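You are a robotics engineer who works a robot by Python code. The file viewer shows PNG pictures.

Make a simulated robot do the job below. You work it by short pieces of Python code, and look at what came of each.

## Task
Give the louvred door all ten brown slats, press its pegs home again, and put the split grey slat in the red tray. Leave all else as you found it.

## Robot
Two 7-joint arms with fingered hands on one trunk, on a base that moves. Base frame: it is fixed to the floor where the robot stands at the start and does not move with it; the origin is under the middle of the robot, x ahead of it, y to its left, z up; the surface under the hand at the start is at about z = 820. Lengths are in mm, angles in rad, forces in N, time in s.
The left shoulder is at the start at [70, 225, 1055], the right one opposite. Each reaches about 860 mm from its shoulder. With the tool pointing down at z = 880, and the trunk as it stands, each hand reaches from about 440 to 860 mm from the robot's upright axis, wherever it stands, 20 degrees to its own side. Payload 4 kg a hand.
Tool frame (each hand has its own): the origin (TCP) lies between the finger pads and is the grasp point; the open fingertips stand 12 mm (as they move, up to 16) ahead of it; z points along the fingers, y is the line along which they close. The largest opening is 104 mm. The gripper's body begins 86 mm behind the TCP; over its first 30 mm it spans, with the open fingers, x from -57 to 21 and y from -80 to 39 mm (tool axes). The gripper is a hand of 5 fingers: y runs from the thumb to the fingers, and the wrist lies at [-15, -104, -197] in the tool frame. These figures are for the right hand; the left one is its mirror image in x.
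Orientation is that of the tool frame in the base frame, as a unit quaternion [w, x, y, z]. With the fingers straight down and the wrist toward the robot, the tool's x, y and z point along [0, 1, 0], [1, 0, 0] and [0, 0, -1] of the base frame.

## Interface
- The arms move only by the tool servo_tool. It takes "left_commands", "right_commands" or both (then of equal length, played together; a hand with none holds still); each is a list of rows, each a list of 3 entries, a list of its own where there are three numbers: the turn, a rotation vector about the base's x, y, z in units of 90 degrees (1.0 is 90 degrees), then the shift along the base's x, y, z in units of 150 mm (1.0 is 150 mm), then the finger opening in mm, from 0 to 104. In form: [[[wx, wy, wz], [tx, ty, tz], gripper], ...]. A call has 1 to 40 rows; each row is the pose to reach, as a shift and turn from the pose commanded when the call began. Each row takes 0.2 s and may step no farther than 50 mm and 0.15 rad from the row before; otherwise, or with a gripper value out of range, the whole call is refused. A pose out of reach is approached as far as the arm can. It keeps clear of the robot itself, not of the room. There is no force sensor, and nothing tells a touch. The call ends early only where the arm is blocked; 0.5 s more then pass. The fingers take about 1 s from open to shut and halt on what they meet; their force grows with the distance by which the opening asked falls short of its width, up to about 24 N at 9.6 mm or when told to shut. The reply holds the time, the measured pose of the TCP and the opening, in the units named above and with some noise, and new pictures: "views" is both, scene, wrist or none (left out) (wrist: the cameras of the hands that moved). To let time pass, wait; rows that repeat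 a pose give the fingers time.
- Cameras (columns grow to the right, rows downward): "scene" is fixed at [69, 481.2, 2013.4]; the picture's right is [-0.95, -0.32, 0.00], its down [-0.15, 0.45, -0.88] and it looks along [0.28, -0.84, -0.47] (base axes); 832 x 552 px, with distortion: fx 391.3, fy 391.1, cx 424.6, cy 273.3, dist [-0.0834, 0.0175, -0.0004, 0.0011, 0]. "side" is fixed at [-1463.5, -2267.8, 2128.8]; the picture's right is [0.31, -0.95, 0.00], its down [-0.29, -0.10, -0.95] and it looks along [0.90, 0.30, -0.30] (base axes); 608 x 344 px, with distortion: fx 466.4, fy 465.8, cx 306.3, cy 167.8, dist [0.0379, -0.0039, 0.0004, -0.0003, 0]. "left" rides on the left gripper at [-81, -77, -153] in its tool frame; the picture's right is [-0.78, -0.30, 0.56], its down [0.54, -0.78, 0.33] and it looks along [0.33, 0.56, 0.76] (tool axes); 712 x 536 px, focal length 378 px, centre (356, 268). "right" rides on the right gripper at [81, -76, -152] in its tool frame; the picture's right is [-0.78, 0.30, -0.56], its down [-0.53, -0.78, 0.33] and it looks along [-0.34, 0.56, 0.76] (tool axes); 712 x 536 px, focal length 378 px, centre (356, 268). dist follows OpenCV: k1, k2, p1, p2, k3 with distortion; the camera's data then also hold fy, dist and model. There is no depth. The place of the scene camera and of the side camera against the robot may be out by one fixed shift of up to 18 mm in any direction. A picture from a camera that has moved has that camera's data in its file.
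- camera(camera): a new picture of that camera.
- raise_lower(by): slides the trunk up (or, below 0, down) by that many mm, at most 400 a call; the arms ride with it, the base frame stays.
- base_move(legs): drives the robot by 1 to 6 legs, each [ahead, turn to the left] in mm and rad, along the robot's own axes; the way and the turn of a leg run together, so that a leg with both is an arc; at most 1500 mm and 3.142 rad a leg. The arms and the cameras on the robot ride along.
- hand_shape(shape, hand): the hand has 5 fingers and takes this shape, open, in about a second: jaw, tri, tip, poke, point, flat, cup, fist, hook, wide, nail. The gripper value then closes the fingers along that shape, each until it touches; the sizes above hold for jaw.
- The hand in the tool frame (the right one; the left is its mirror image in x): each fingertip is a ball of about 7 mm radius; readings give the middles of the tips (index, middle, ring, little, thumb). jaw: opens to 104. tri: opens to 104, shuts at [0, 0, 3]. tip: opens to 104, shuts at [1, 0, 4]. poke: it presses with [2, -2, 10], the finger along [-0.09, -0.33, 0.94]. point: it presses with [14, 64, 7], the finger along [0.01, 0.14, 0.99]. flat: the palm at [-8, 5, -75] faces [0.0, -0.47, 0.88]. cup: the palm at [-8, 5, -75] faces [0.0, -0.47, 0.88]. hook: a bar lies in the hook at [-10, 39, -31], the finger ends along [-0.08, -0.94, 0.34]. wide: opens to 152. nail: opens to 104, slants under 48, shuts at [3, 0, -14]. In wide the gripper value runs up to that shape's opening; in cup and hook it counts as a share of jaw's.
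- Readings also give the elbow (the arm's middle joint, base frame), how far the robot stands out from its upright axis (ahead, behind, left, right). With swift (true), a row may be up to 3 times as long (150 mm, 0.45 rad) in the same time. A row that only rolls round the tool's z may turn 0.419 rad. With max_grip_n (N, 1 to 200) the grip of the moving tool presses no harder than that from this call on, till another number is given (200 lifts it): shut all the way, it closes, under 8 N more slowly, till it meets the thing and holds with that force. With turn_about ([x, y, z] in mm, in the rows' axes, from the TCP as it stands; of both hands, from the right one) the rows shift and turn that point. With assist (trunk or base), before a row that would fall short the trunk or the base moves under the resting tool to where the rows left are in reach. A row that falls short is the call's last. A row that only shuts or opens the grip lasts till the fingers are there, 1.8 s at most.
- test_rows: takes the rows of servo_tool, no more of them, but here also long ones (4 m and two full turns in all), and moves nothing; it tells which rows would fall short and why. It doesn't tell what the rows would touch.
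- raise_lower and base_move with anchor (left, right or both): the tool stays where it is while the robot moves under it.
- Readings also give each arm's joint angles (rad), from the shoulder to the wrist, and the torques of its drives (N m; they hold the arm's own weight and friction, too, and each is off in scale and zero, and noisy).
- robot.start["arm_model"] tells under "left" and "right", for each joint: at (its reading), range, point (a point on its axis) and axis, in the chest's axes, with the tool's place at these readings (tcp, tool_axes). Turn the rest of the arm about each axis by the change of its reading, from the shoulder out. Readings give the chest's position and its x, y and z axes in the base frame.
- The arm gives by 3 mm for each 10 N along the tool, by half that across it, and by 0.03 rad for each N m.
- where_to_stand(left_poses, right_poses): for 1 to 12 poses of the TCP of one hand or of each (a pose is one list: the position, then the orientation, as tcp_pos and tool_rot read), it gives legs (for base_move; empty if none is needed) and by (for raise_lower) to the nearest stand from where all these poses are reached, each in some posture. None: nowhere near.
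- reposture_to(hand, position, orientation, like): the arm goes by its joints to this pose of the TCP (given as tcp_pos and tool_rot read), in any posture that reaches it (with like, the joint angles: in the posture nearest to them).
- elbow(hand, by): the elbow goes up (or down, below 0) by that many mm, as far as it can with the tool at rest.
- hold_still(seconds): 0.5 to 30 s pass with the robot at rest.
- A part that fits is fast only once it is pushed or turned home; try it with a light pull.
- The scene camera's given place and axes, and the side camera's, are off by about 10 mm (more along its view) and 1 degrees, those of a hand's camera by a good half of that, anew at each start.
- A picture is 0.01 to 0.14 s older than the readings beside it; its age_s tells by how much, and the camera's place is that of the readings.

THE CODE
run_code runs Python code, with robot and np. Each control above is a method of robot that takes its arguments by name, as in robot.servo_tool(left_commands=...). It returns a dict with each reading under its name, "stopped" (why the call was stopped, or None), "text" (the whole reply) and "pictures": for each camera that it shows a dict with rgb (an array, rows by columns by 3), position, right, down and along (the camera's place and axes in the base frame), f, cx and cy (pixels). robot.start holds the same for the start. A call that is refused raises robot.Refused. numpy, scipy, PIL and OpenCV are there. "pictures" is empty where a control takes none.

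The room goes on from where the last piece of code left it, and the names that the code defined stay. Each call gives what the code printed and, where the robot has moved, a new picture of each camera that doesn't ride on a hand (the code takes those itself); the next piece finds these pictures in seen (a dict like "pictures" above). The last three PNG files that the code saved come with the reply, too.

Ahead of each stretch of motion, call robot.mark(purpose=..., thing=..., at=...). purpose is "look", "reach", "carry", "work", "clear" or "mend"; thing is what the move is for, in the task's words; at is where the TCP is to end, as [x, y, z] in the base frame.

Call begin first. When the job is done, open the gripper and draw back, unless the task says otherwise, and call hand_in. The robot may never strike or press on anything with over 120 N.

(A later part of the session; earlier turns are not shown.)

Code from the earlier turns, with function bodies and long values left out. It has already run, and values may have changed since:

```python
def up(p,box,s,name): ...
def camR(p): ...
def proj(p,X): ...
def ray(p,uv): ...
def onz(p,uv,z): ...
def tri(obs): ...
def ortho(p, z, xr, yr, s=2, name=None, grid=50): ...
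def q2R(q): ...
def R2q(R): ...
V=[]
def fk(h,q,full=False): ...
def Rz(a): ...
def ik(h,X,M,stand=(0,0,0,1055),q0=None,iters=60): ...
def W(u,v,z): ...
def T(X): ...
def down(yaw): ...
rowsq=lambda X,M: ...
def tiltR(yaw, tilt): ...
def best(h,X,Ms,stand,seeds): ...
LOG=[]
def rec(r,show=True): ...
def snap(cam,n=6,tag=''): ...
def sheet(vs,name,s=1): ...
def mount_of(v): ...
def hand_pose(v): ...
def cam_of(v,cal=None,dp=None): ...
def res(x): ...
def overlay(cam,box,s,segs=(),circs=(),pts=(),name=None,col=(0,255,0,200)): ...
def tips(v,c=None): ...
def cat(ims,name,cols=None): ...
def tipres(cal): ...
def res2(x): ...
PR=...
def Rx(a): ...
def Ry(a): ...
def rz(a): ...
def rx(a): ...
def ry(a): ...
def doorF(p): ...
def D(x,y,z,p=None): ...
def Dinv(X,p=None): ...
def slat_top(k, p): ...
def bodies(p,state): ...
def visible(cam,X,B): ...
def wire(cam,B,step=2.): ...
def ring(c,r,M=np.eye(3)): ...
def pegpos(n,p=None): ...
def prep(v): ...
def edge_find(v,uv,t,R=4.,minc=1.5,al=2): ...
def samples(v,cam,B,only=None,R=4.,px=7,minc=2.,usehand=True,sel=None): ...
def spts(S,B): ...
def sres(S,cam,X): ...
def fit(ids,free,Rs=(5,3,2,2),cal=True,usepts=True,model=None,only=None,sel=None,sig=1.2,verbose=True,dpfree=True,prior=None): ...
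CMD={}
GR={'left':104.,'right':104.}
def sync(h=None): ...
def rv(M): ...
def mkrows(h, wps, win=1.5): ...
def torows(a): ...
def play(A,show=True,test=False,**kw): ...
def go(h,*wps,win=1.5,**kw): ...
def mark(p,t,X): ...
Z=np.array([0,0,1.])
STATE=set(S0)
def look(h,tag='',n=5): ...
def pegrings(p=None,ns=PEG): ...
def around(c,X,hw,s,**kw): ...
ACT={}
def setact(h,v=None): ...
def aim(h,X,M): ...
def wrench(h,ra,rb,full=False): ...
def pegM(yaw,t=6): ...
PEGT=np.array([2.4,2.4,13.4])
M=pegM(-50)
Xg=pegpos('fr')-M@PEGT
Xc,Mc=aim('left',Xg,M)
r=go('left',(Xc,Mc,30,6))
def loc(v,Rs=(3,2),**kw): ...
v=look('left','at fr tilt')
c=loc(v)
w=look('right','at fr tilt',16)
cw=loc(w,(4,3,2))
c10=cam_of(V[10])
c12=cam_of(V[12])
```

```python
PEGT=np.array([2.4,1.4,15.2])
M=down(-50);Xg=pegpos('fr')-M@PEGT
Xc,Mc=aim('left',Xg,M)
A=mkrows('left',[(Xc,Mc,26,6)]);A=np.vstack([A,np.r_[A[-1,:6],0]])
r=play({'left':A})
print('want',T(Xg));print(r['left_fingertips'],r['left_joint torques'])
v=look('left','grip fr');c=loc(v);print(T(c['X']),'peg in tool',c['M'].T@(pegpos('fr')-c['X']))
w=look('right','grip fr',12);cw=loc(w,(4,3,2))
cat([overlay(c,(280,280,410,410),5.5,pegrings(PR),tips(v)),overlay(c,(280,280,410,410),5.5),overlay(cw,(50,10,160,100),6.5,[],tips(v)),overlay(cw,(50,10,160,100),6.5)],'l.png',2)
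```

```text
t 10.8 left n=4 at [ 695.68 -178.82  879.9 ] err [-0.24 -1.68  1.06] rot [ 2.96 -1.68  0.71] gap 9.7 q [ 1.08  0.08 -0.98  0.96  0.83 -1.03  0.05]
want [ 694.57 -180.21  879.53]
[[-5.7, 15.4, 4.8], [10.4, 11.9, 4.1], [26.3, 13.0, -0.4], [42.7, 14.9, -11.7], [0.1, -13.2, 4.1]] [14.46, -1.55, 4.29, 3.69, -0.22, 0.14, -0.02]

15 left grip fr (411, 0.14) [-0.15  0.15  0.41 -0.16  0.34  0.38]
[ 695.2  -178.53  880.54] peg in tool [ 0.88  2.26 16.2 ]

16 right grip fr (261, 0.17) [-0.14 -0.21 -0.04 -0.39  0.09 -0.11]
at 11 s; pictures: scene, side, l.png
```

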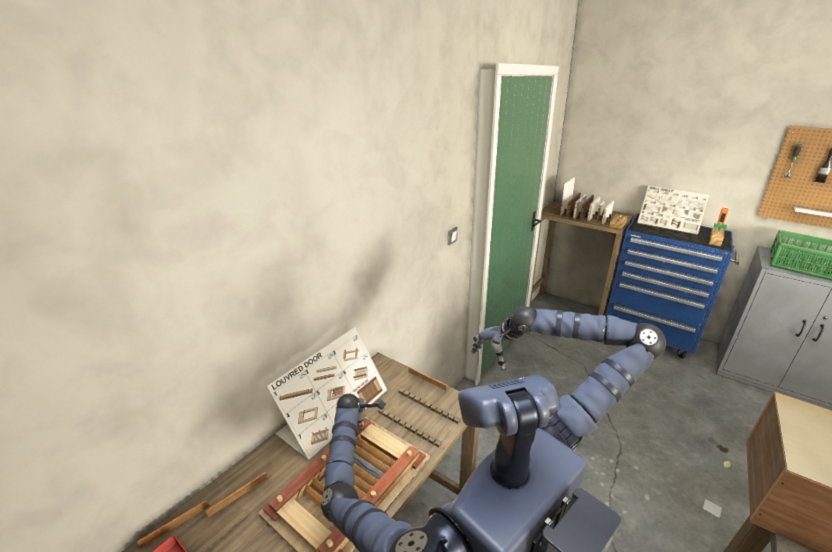

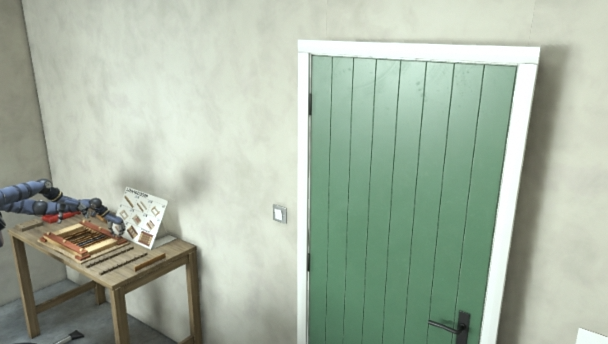

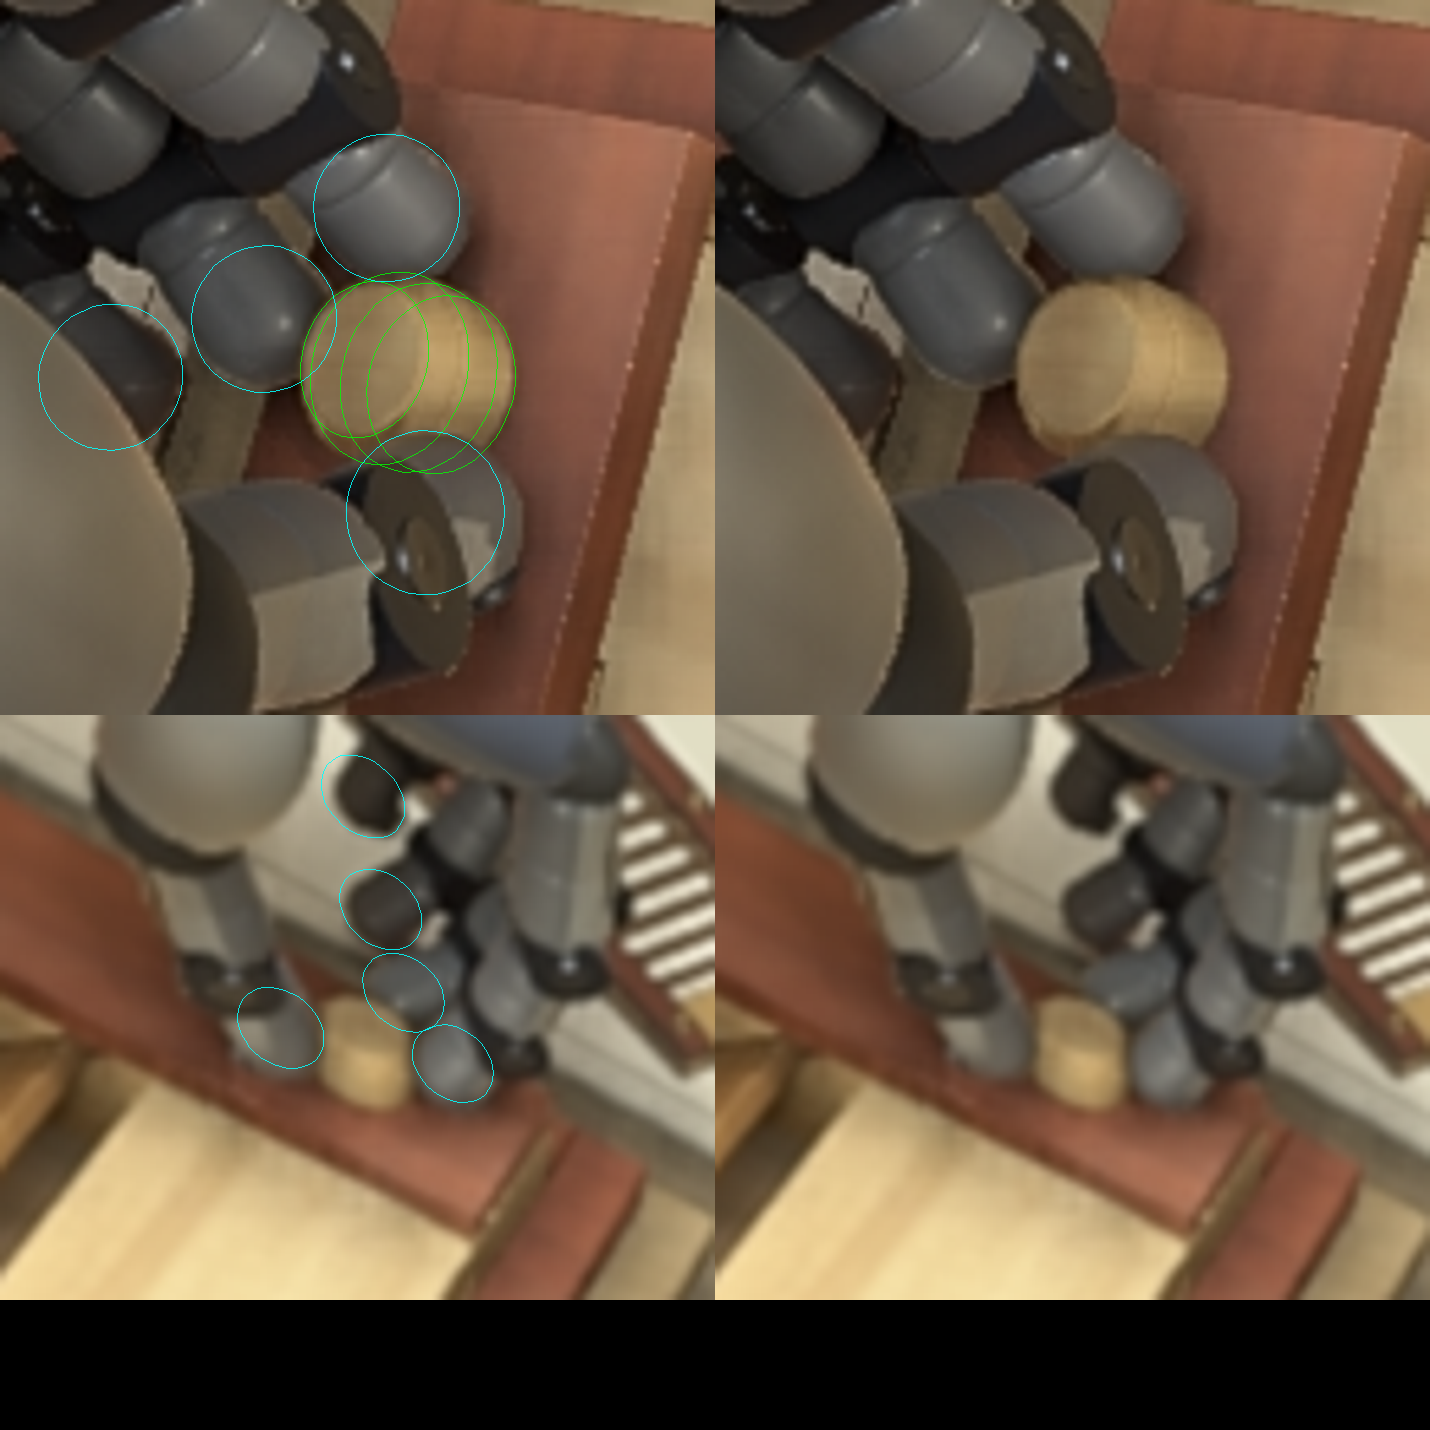

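```python
mark('work','far right peg',CMD['left'][0]+Z*9)
r=go('left',(CMD['left'][0]+Z*9,None,None,3))
print(r['left_fingertips'],r['left_joint torques'],wrench('left',LOG[-2],LOG[-1])[0])
v=look('left','pull fr');c=loc(v);print(T(c['X']),'peg in tool',c['M'].T@(pegpos('fr')-c['X']))
w=look('right','pull fr',12);cw=loc(w,(4,3,2));B=bodies(PR,STATE)
cat([overlay(c,(280,280,410,410),5.5,pegrings(PR)+wire(c,B),tips(v)),overlay(c,(280,280,410,410),5.5),overlay(cw,(50,10,160,100),6.5,wire(cw,B),tips(v)),overlay(cw,(50,10,160,100),6.5)],'l.png',2)
```

```text
t 12.3 left n=5 at [ 696.24 -178.96  889.8 ] err [ 0.32 -1.82  1.96] rot [-2.31 -4.54  0.72] gap 1.2 q [ 1.09  0.08 -0.98  0.98  0.83 -1.05  0.06]
[[-5.4, 11.5, 3.9], [11.1, 6.3, 4.4], [26.6, 3.8, 0.2], [41.5, 6.0, -11.8], [-0.4, 0.2, 1.2]] [13.67, -1.85, 4.03, 2.63, 0.01, -0.03, -0.06] [0.17 0.35 2.  ]

17 left pull fr (411, 0.16) [-0.27  0.99  0.39  0.04  0.26  0.97]
[ 695.59 -178.61  889.6 ] peg in tool [ 0.66  1.8  25.28]

18 right pull fr (269, 0.15) [-0.06 -0.15 -0.04 -0.27  0.04  0.09]
at 12 s; pictures: scene, side, l.png
```

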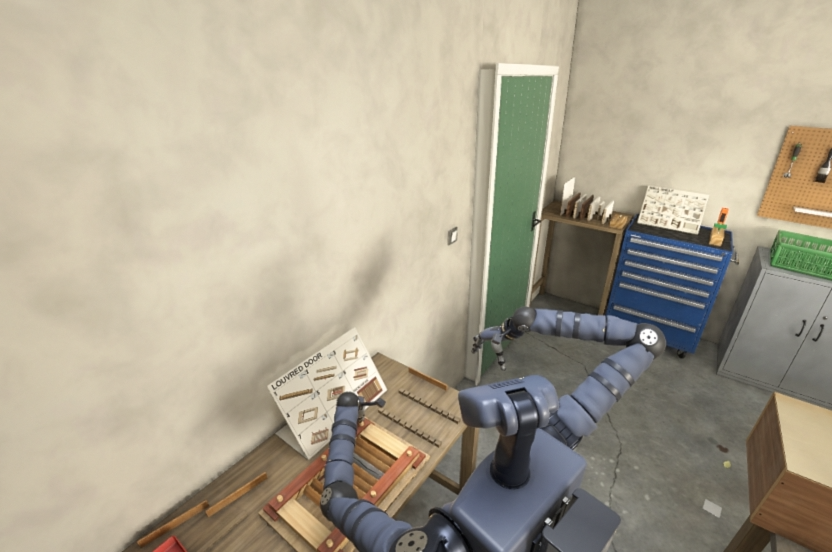

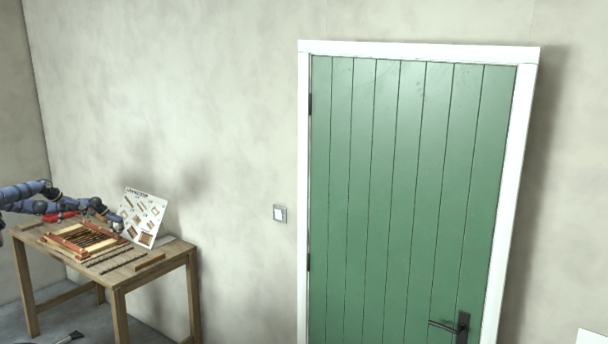

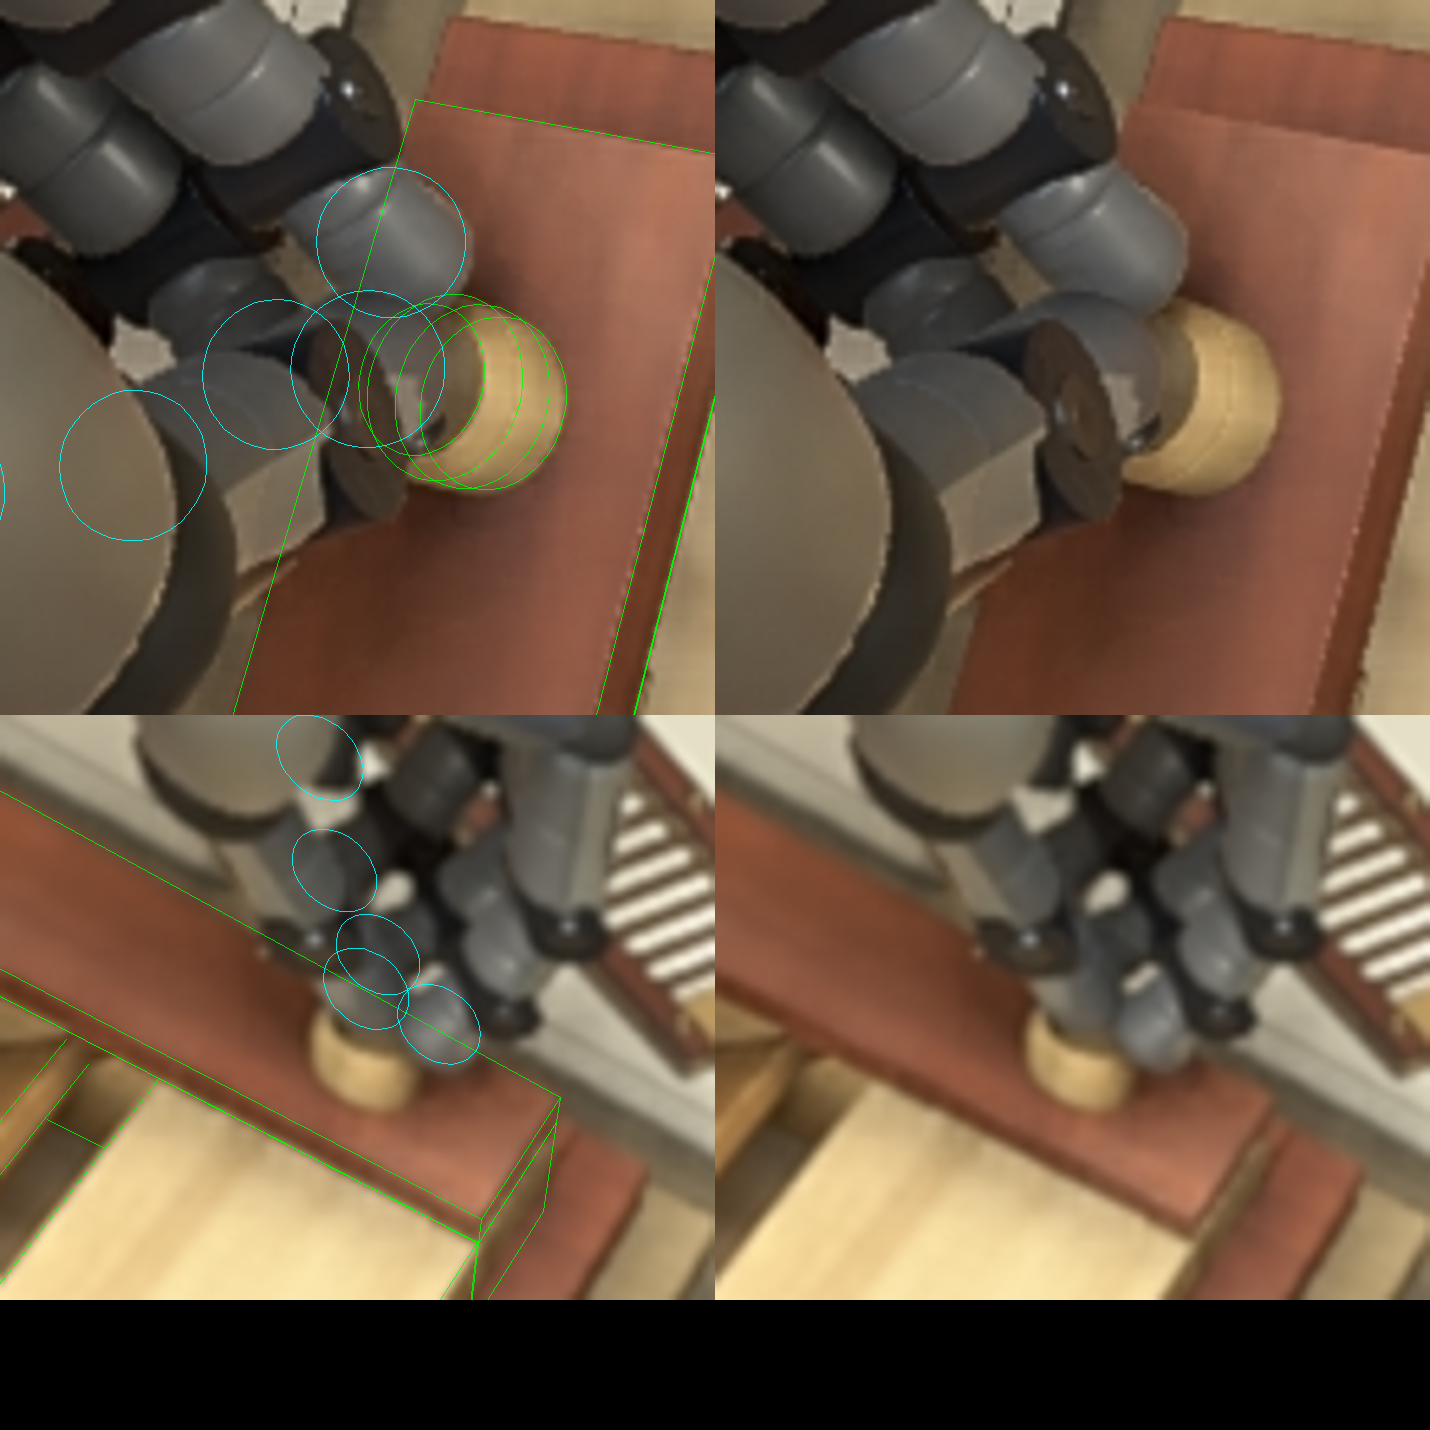

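```python
setact('left',v)
mark('mend','far right peg',CMD['left'][0]+Z*10)
r=go('left',(CMD['left'][0]+Z*10,None,20,10),win=1)
r=rec(robot.hand_shape(shape='nail',hand='left'));GR['left']=104.;print(r['left_fingertips'])
r=go('left',(CMD['left'][0]-Z*8,None,30,10),win=1)
print(r['left_fingertips'])
v=look('left','nail');c=loc(v);print(T(c['X']),'peg in tool',c['M'].T@(pegpos('fr')-c['X']))
w=look('right','nail',16);cw=loc(w,(4,3,2));B=bodies(PR,STATE)
cat([overlay(c,(250,240,430,420),4,pegrings(PR),tips(v)),overlay(c,(250,240,430,420),4),overlay(cw,(50,0,160,90),6.5,[],tips(v)),overlay(cw,(50,0,160,90),6.5)],'l.png',2)
```

```text
t 13.2 left n=2 at [ 694.36 -174.51  898.  ] err [-1.56  2.63  0.16] rot [-0.55 -3.59  0.72] gap 19.1 q [ 1.1   0.1  -1.    1.    0.86 -1.05  0.07]
t 14.1 stopped None
  left T=[ 694.36 -174.83  897.7 ] z=[0.002, -0.004, -1.0] y=[0.642, -0.767, 0.004] gap 93.9
  right T=[ 331.61 -425.54 1180.  ] z=[0.0, 0.0, -1.0] y=[0.975, -0.222, 0.0] gap 103.5
[[-0.9, 58.0, 2.3], [9.8, -2.5, -44.4], [24.0, -8.2, -52.0], [36.1, -9.3, -57.6], [-0.3, -57.8, 2.4]]
t 17.1 left n=5 at [ 696.15 -178.99  890.9 ] err [ 0.23 -1.85  1.06] rot [ 1.2  -2.64 -1.24] gap 29.5 q [ 1.1   0.09 -1.    0.98  0.85 -1.04  0.07]
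[[-2.0, 21.0, -14.3], [9.3, -3.8, -47.3], [24.8, -7.4, -56.1], [35.6, -8.2, -62.1], [-1.9, -21.3, -15.2]]

19 left nail (410, 0.18) [-0.13  0.83 -1.05 -0.3   0.01  1.03]
[ 695.66 -178.34  890.32] peg in tool [ 0.41  2.02 26.  ]

20 right nail (265, 0.18) [-0.09 -0.14 -0.04 -0.27  0.05  0.12]
at 17 s; pictures: scene, side, l.png
```

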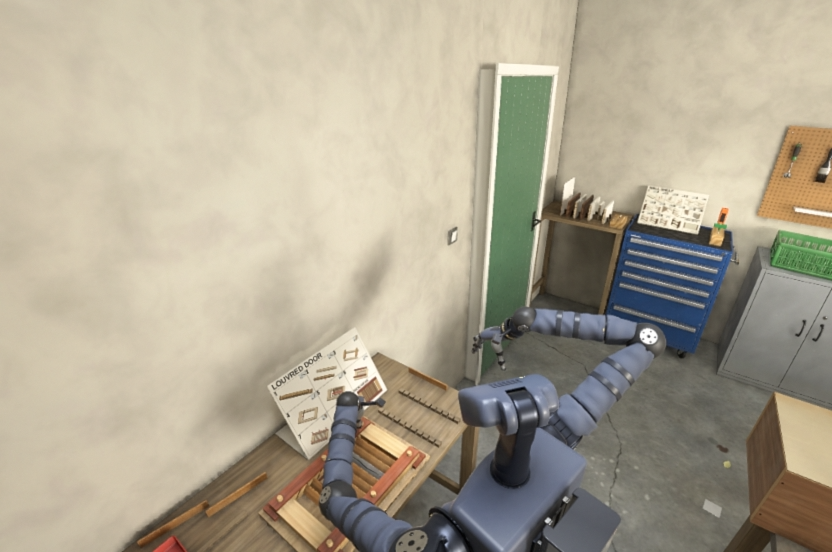

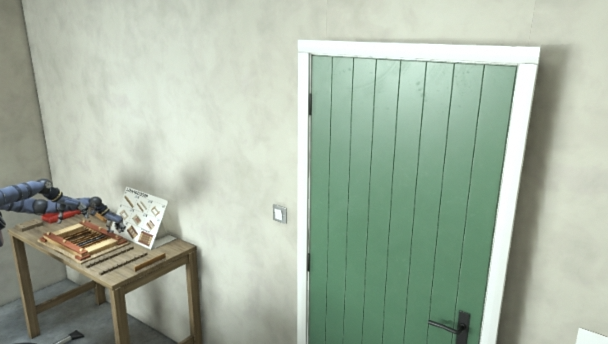

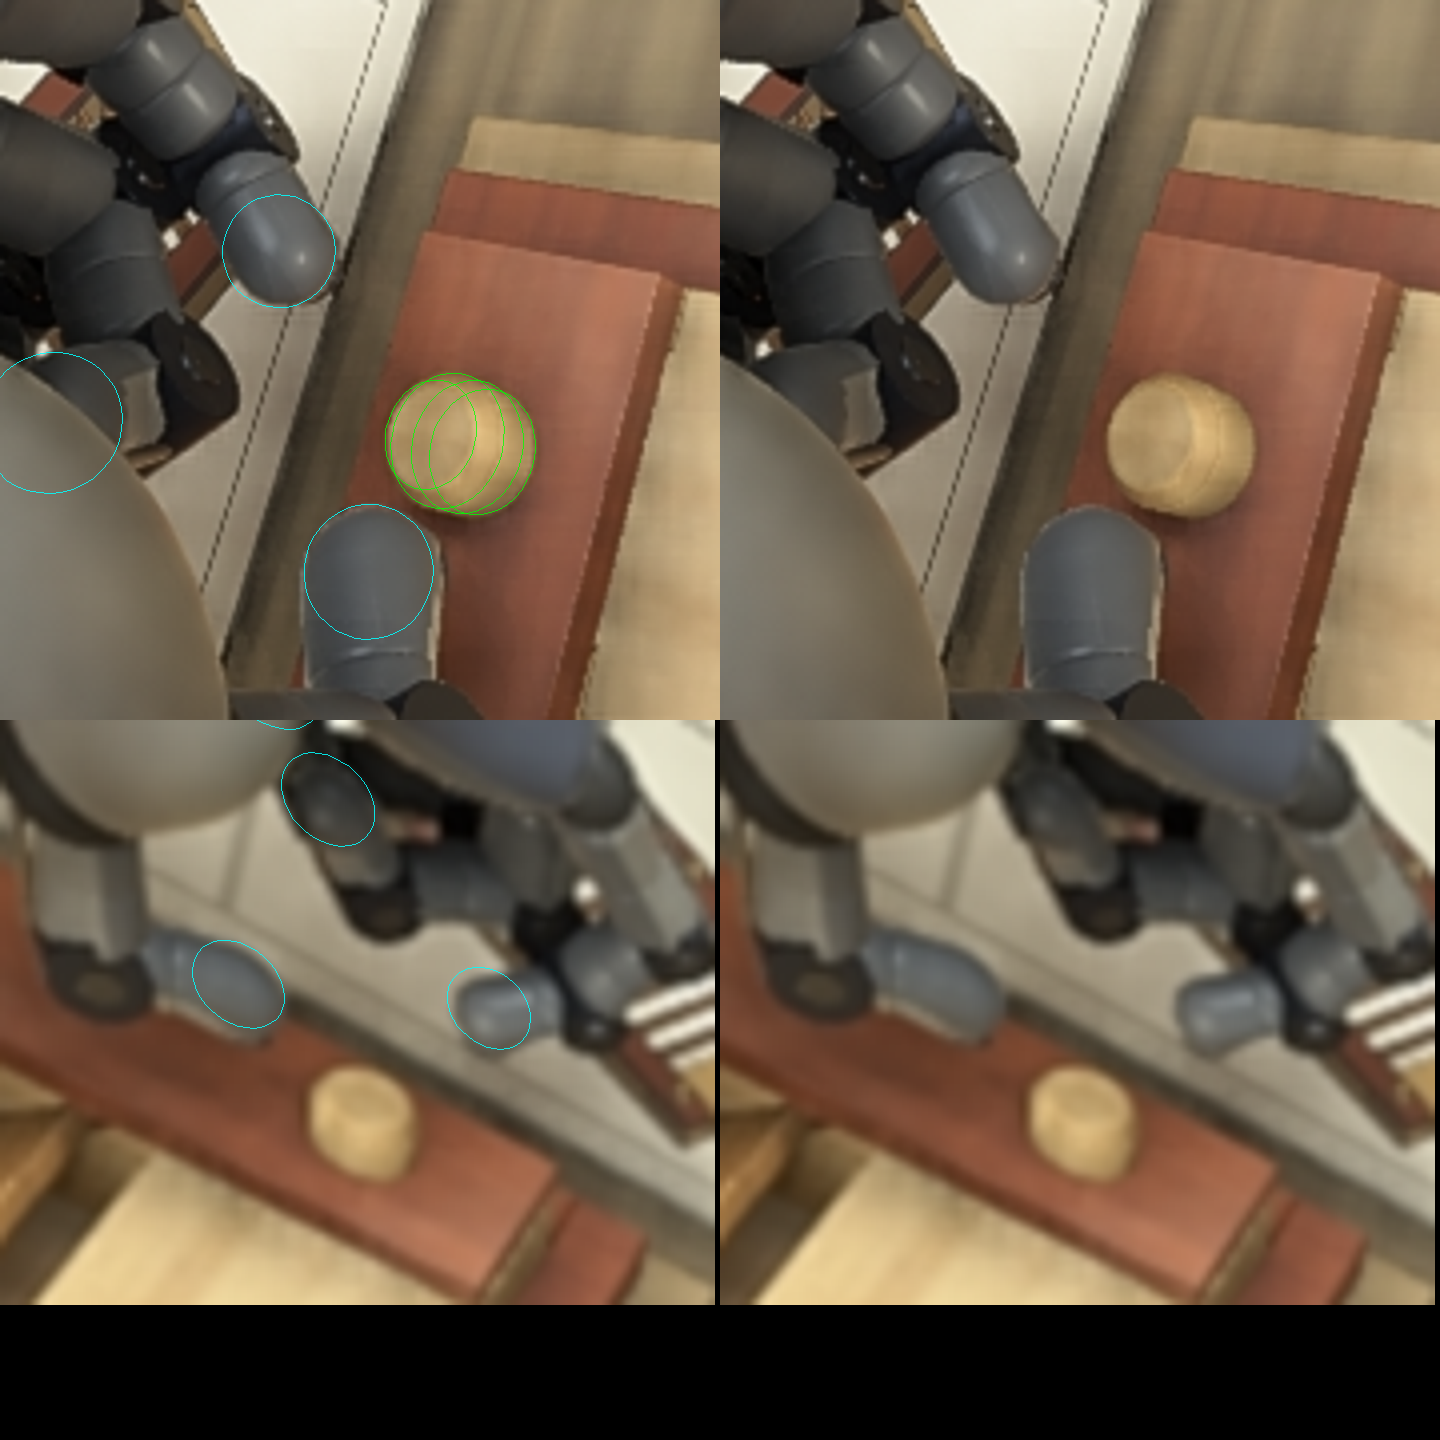

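```python
for l in LOG[-4:]: print('\n'.join(x for x in l['text'].split('\n') if not x.startswith('right')));print('--')
c19=cam_of(V[19]);c20=cam_of(V[20])
cat([up(V[19],(290,280,360,330),10,'l.png'),up(V[20],(50,20,160,70),8,'l.png')],'l.png')
for n,a,b in(('index nail',(250+338/4,240+283/4),(50+495/6.5,(1055-720)/6.5)),):
    X,e=tri([(c19,a),(c20,b)]);print(n,c19['M'].T@(X-c19['X']),e)
```

```text
time: 12.3
left_tcp_pos: [613.5, -374.7, 889.8]
left_tool_rot: [0.004, 0.98, 0.199, 0.0]
left_finger_gap: 1.2
left_shape: jaw
left_fingertips: [[-5.4, 11.5, 3.9], [11.1, 6.3, 4.4], [26.6, 3.8, 0.2], [41.5, 6.0, -11.8], [-0.4, 0.2, 1.2]]
left_joint angles: [1.089, 0.084, -0.977, 0.979, 0.833, -1.047, 0.058]
left_joint torques: [13.67, -1.85, 4.03, 2.63, 0.01, -0.03, -0.06]
left_elbow: [465.0, 14.7, 1058.9]
left joints allow a turn about the tool's z of: [0.698, -1.396]
trunk travel left (down, up): [-699.0, 241.0]
robot x, y, heading: [31.6, -6.8, -0.519]
stands out: [744.0, 270.0, 317.0, 569.0]
chest position: [27.5, -7.2, 1204.4]
chest axes: [[0.8674, -0.4977, 0.0004], [0.4977, 0.8674, 0.0001], [-0.0004, 0.0002, 1.0]]
--
time: 13.2
left_tcp_pos: [613.0, -369.9, 898.0]
left_tool_rot: [0.003, 0.98, 0.199, 0.0]
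left_finger_gap: 19.1
left_shape: jaw
left_fingertips: [[-6.2, 17.1, 3.9], [11.4, 16.1, 3.7], [27.2, 16.9, 0.4], [41.9, 19.3, -11.1], [0.2, -17.7, 3.3]]
left_joint angles: [1.105, 0.101, -1.0, 0.997, 0.857, -1.054, 0.073]
left_joint torques: [15.31, -2.03, 5.2, 3.83, -0.14, 0.37, -0.06]
left_elbow: [468.5, 17.2, 1063.7]
left joints allow a turn about the tool's z of: [0.698, -1.396]
trunk travel left (down, up): [-699.0, 241.0]
robot x, y, heading: [31.6, -6.8, -0.519]
stands out: [752.0, 270.0, 323.0, 570.0]
chest position: [28.6, -8.3, 1205.4]
chest axes: [[0.8674, -0.4976, 0.0], [0.4976, 0.8674, 0.0], [0.0, 0.0, 1.0]]
--
time: 14.1
left_tcp_pos: [612.9, -370.2, 897.7]
left_tool_rot: [0.002, 0.98, 0.199, 0.0]
left_finger_gap: 93.9
left_shape: nail
left_fingertips: [[-0.9, 58.0, 2.3], [9.8, -2.5, -44.4], [24.0, -8.2, -52.0], [36.1, -9.3, -57.6], [-0.3, -57.8, 2.4]]
left_joint angles: [1.105, 0.099, -0.998, 0.997, 0.857, -1.052, 0.073]
left_joint torques: [15.7, -2.65, 4.96, 3.48, -0.16, 0.44, -0.05]
left_elbow: [468.7, 16.1, 1068.5]
trunk travel left (down, up): [-699.0, 241.0]
robot x, y, heading: [31.6, -6.8, -0.519]
stands out: [745.0, 270.0, 322.0, 570.0]
chest position: [28.6, -8.4, 1205.4]
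chest axes: [[0.8674, -0.4976, -0.0001], [0.4976, 0.8674, 0.0001], [0.0, -0.0002, 1.0]]
--
time: 17.1
left_tcp_pos: [613.4, -374.7, 890.9]
left_tool_rot: [0.002, 0.98, 0.198, 0.0]
left_finger_gap: 29.5
left_shape: nail
left_fingertips: [[-2.0, 21.0, -14.3], [9.3, -3.8, -47.3], [24.8, -7.4, -56.1], [35.6, -8.2, -62.1], [-1.9, -21.3, -15.2]]
left_joint angles: [1.098, 0.091, -1.002, 0.977, 0.852, -1.037, 0.066]
left_joint torques: [15.61, -2.25, 4.94, 3.85, -0.21, 0.39, -0.01]
left_elbow: [467.7, 15.1, 1064.3]
left joints allow a turn about the tool's z of: [0.698, -1.396]
trunk travel left (down, up): [-699.0, 241.0]
robot x, y, heading: [31.6, -6.8, -0.519]
stands out: [744.0, 270.0, 319.0, 570.0]
chest position: [28.7, -8.5, 1205.4]
chest axes: [[0.8674, -0.4976, -0.0002], [0.4976, 0.8674, 0.0002], [0.0, -0.0002, 1.0]]
--
index nail [ 1.3  23.79  2.01] [array([-1.7, -1. ]), array([-0.5,  0.6])]
at 17 s; pictures: l.png
```

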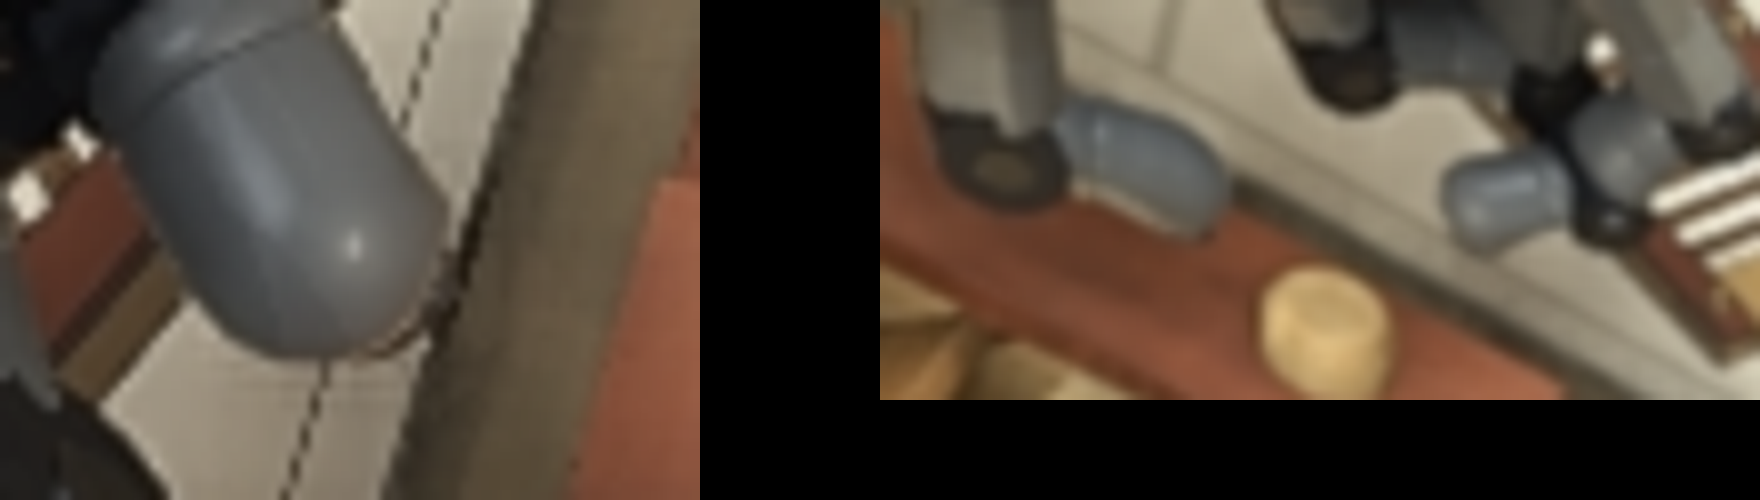

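```python
setact('left',V[19]);print(T(ACT['left'][0]))
PEGT=np.array([-2.5,0,-5.])
M=down(-50);Xg=pegpos('fr')-M@PEGT
Xc,Mc=aim('left',Xg,M)
mark('reach','far right peg',Xg)
r=go('left',(Xc+Z*10,Mc,None,14),(Xc,None,None,7))
print('want',T(Xg));print(r['left_fingertips'],wrench('left',LOG[-2],LOG[-1])[0])
def show2(tag,box=(260,260,410,410)):
    global v,c,w,cw
    v=look('left',tag);c=loc(v);print(T(c['X']),'peg in tool',c['M'].T@(pegpos('fr')-c['X']))
    w=look('right',tag,16);cw=loc(w,(4,3,2),verbose=False)
    cat([overlay(c,box,4.8,pegrings(PR),tips(v)),overlay(c,box,4.8),overlay(cw,(50,10,160,100),6.5,[],tips(v)),overlay(cw,(50,10,160,100),6.5)],'l.png',2)
show2('nail down')
```

```text
[-0.26 -1.2   0.49]
t 18.6 left n=5 at [ 697.8  -178.59  861.3 ] err [-1.68 -1.65  2.45] rot [-2.43 -1.07  1.24] gap 30.3 q [ 1.07  0.06 -1.    0.9   0.85 -0.97  0.02]
want [ 699.22 -178.13  859.33]
[[-1.8, 21.9, -14.1], [9.3, -3.8, -47.3], [24.8, -7.4, -56.1], [35.6, -8.6, -61.5], [-1.9, -21.3, -15.2]] [0.32 0.56 2.77]

21 left nail down (367, 0.16) [ 0.32 -0.29 -0.74 -0.38  0.    0.88]
[ 699.29 -178.38  860.29] peg in tool [-2.41 -0.23 -4.04]
at 19 s; pictures: scene, side, l.png
```

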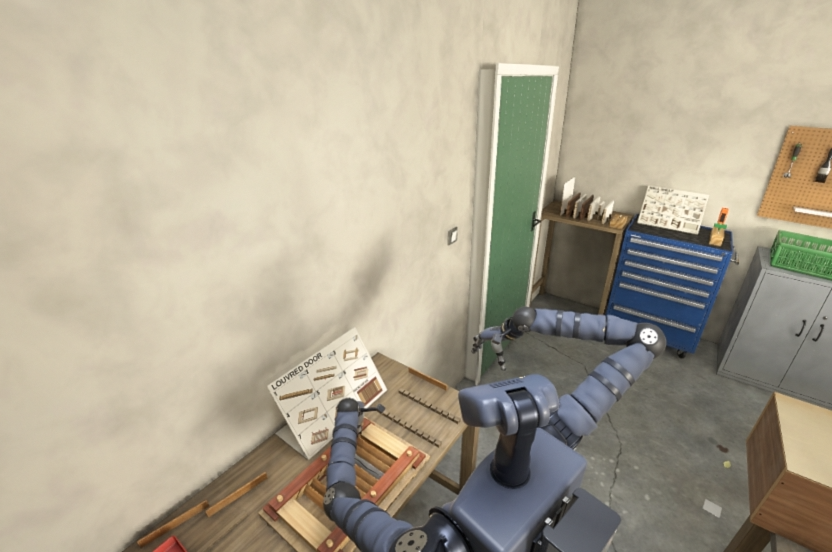

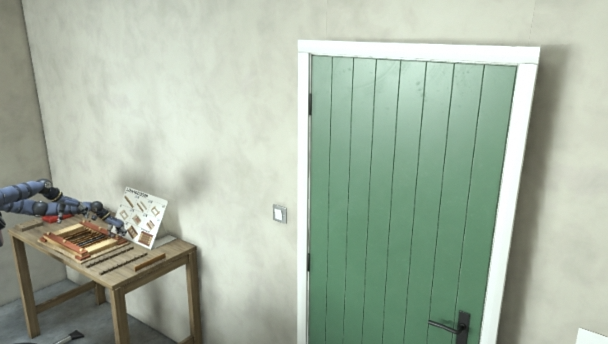

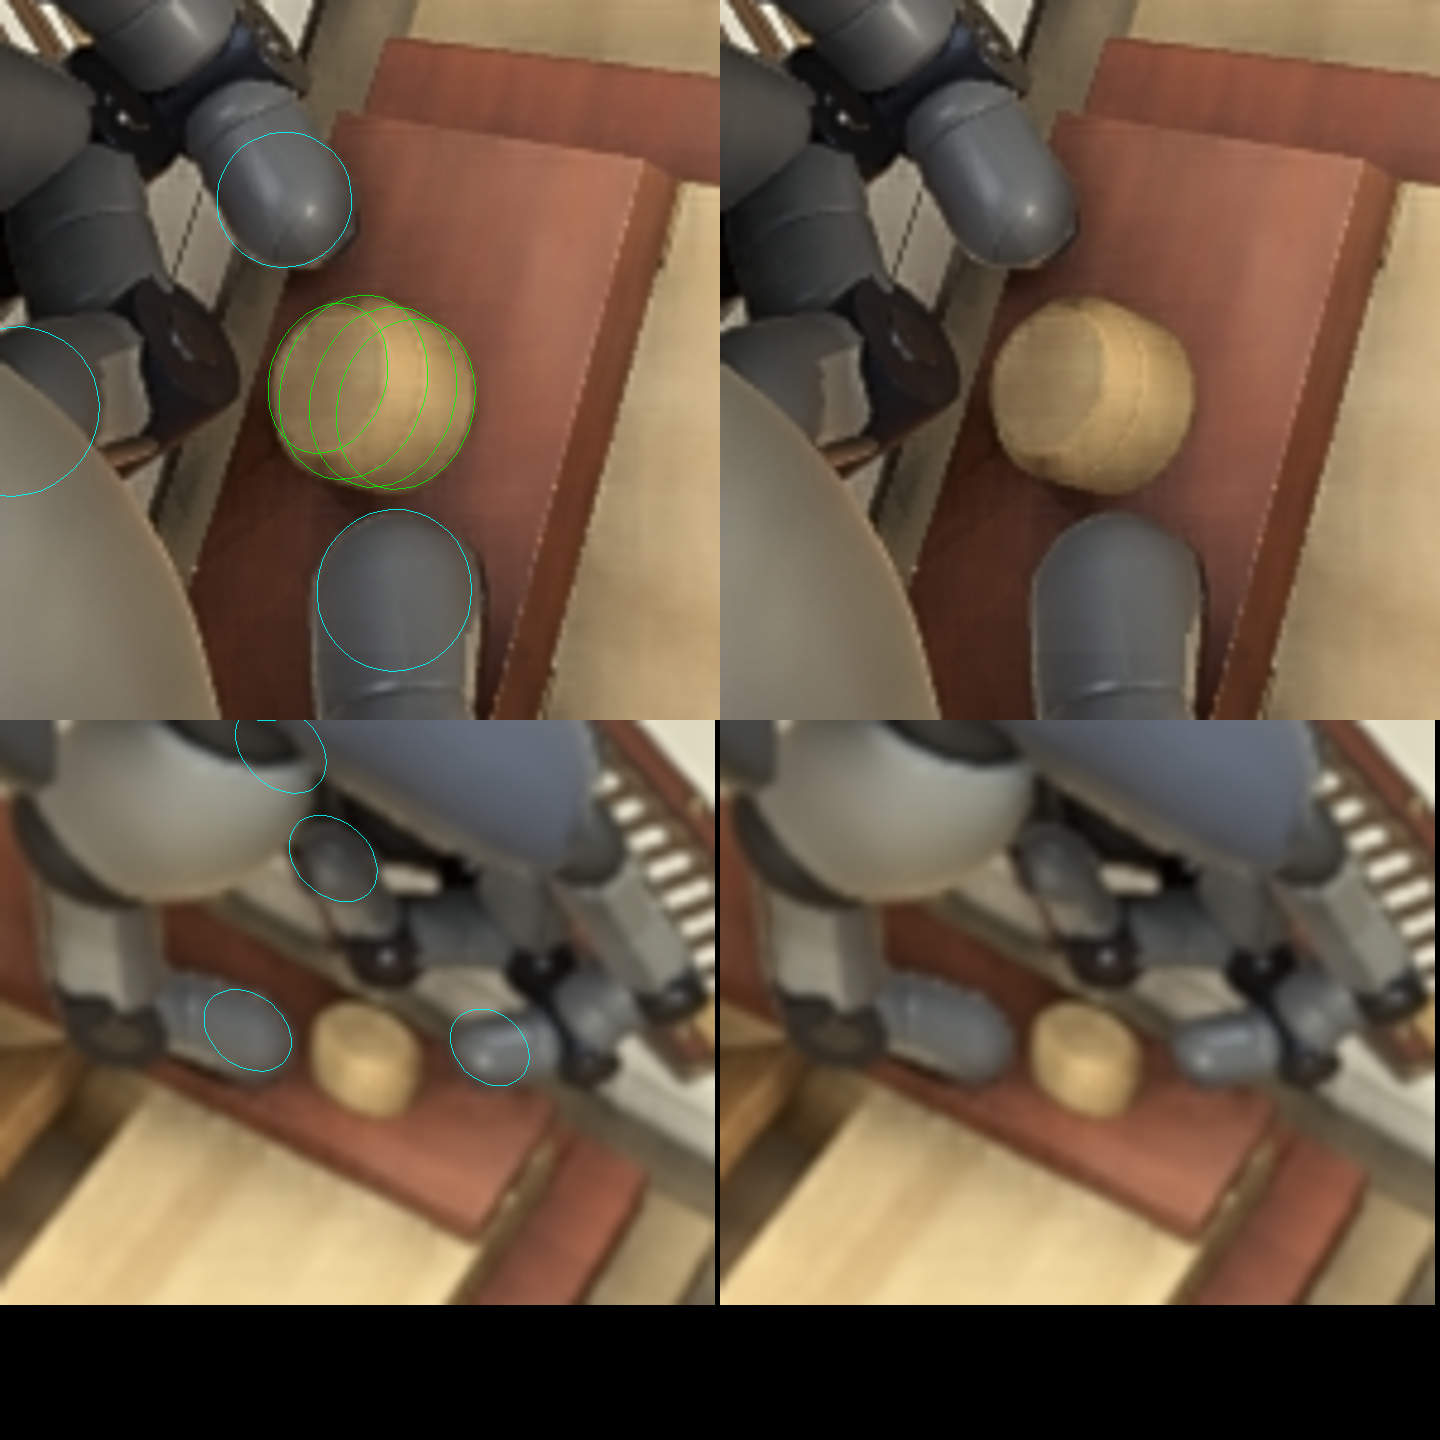

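```python
def grip(h,g,**kw): return play({h:np.array([[0,0,0,0,0,0,g]],float)},**kw)
r=grip('left',0)
print(r['left_fingertips'],wrench('left',LOG[-2],LOG[-1])[0])
show2('nail shut')
```

```text
t 20.5 left n=1 at [ 697.59 -179.59  861.  ] err [-1.89 -2.66  2.15] rot [-0.67 -0.11 -0.72] gap 11.0 q [ 1.07  0.06 -1.    0.89  0.85 -0.98  0.02]
[[-3.0, 12.2, -12.8], [8.2, -4.5, -54.7], [24.7, -7.0, -62.2], [36.3, -8.2, -67.3], [-3.0, -16.1, -15.9]] [-0.8  -0.23  1.1 ]

23 left nail shut (377, 0.22) [ 1.46  0.25  0.34 -0.53  0.35  0.1 ]
[ 699.48 -178.71  861.26] peg in tool [-2.34 -0.61 -3.06]
at 20 s; pictures: scene, side, l.png
```

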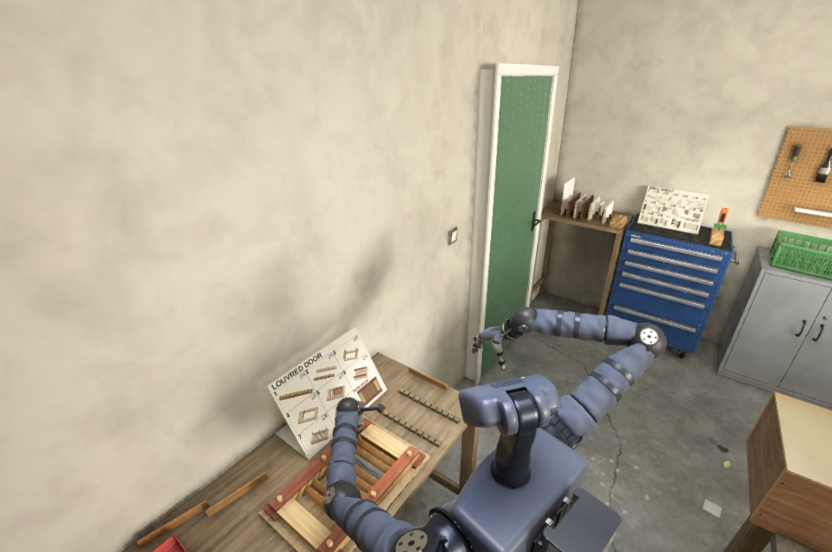

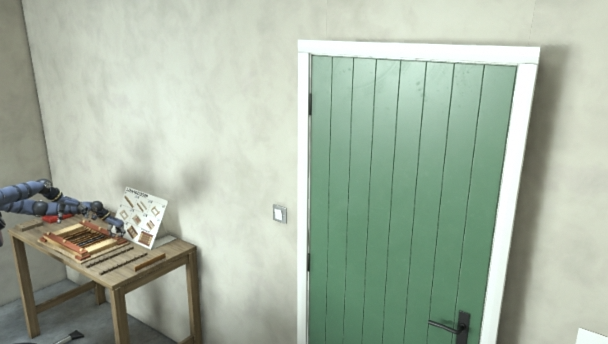

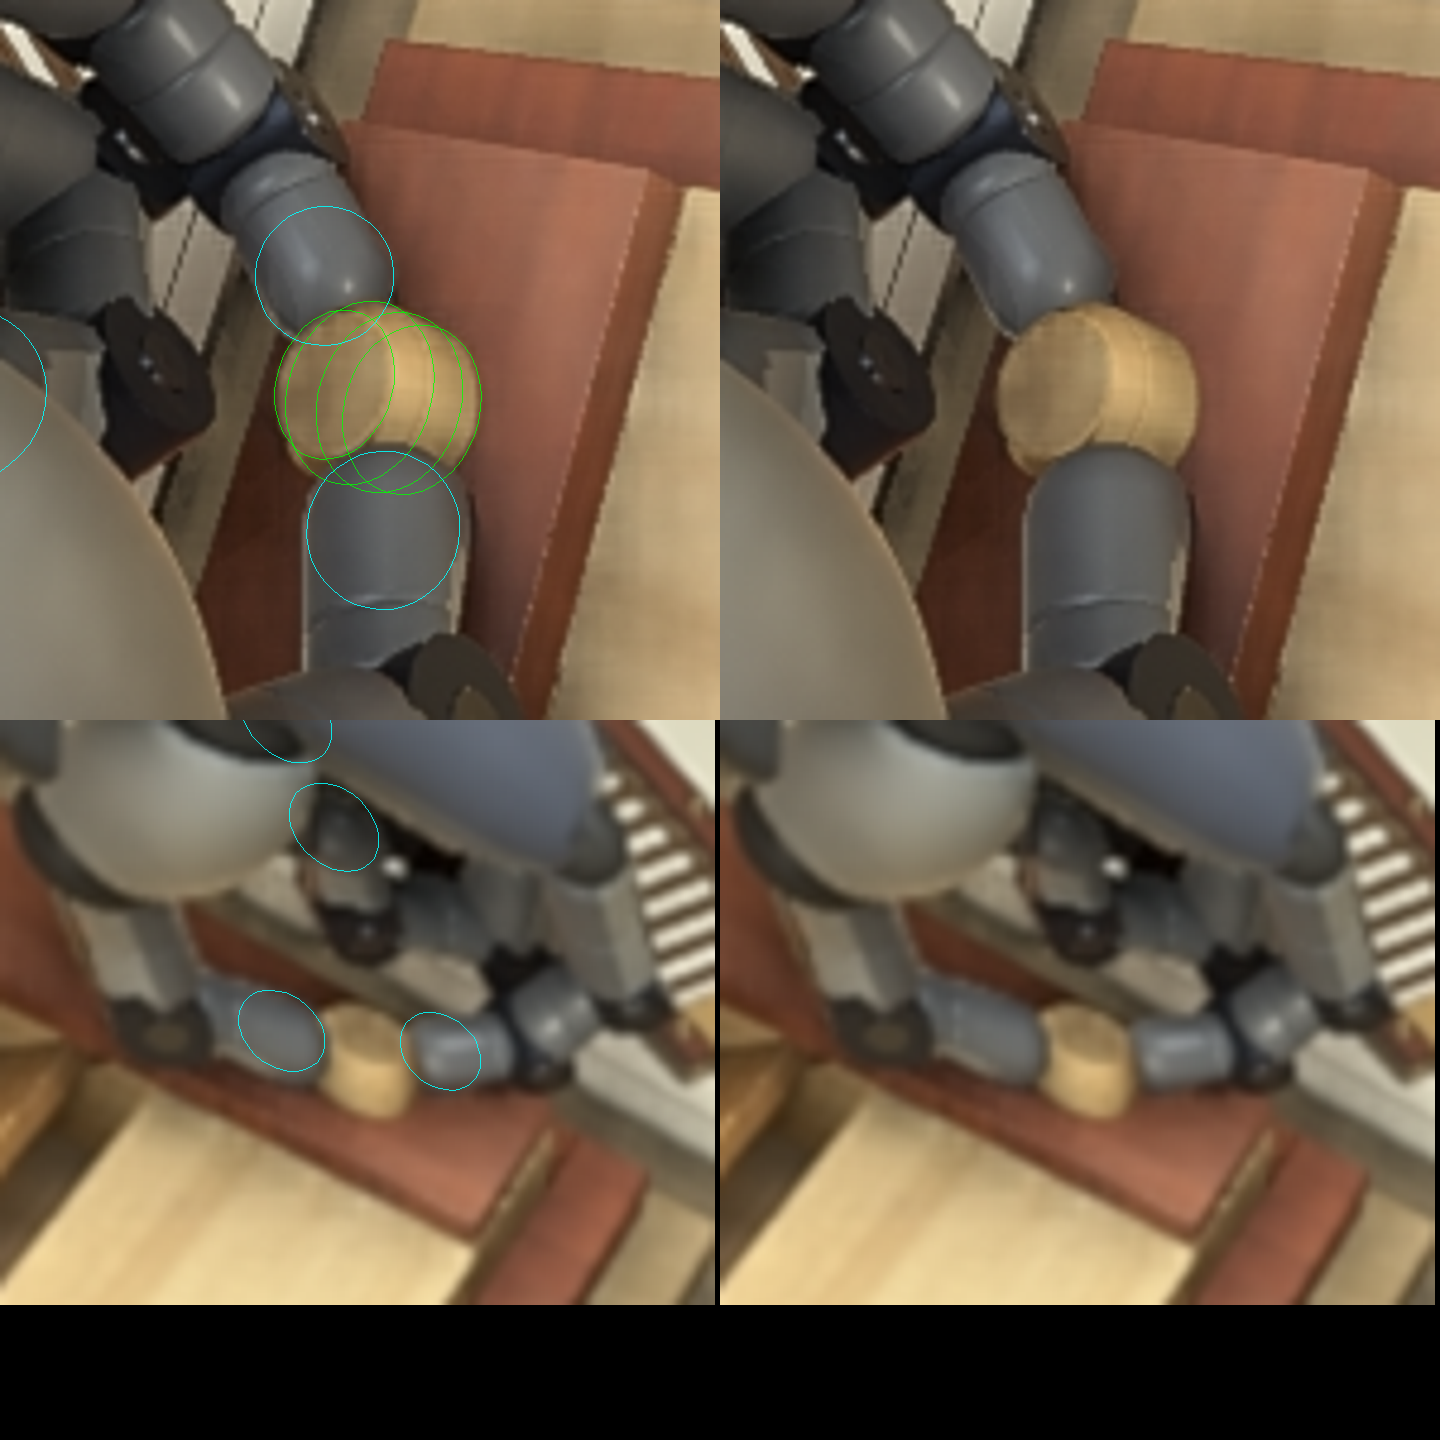

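```python
mark('work','far right peg',CMD['left'][0]+Z*5)
r=go('left',(CMD['left'][0]+Z*5,None,None,2))
print(r['left_fingertips'],wrench('left',LOG[-4],LOG[-1])[0])
show2('nail pull')
```

```text
t 21.6 left n=4 at [ 699.5  -177.96  862.3 ] err [ 0.01 -1.03 -1.55] rot [ 2.85  1.79 -0.73] gap 10.3 q [ 1.07  0.07 -1.    0.9   0.85 -0.98  0.02]
[[-3.0, 12.2, -12.8], [7.4, -3.6, -59.0], [25.0, -5.3, -64.8], [37.5, -5.6, -71.4], [-3.0, -16.1, -15.9]] [-0.05 -0.69 -1.59]

25 left nail pull (379, 0.21) [-0.03  0.12 -0.35 -0.51  0.46 -0.06]
[ 699.57 -178.52  861.78] peg in tool [-2.52 -0.53 -2.55]
at 22 s; pictures: scene, side, l.png
```

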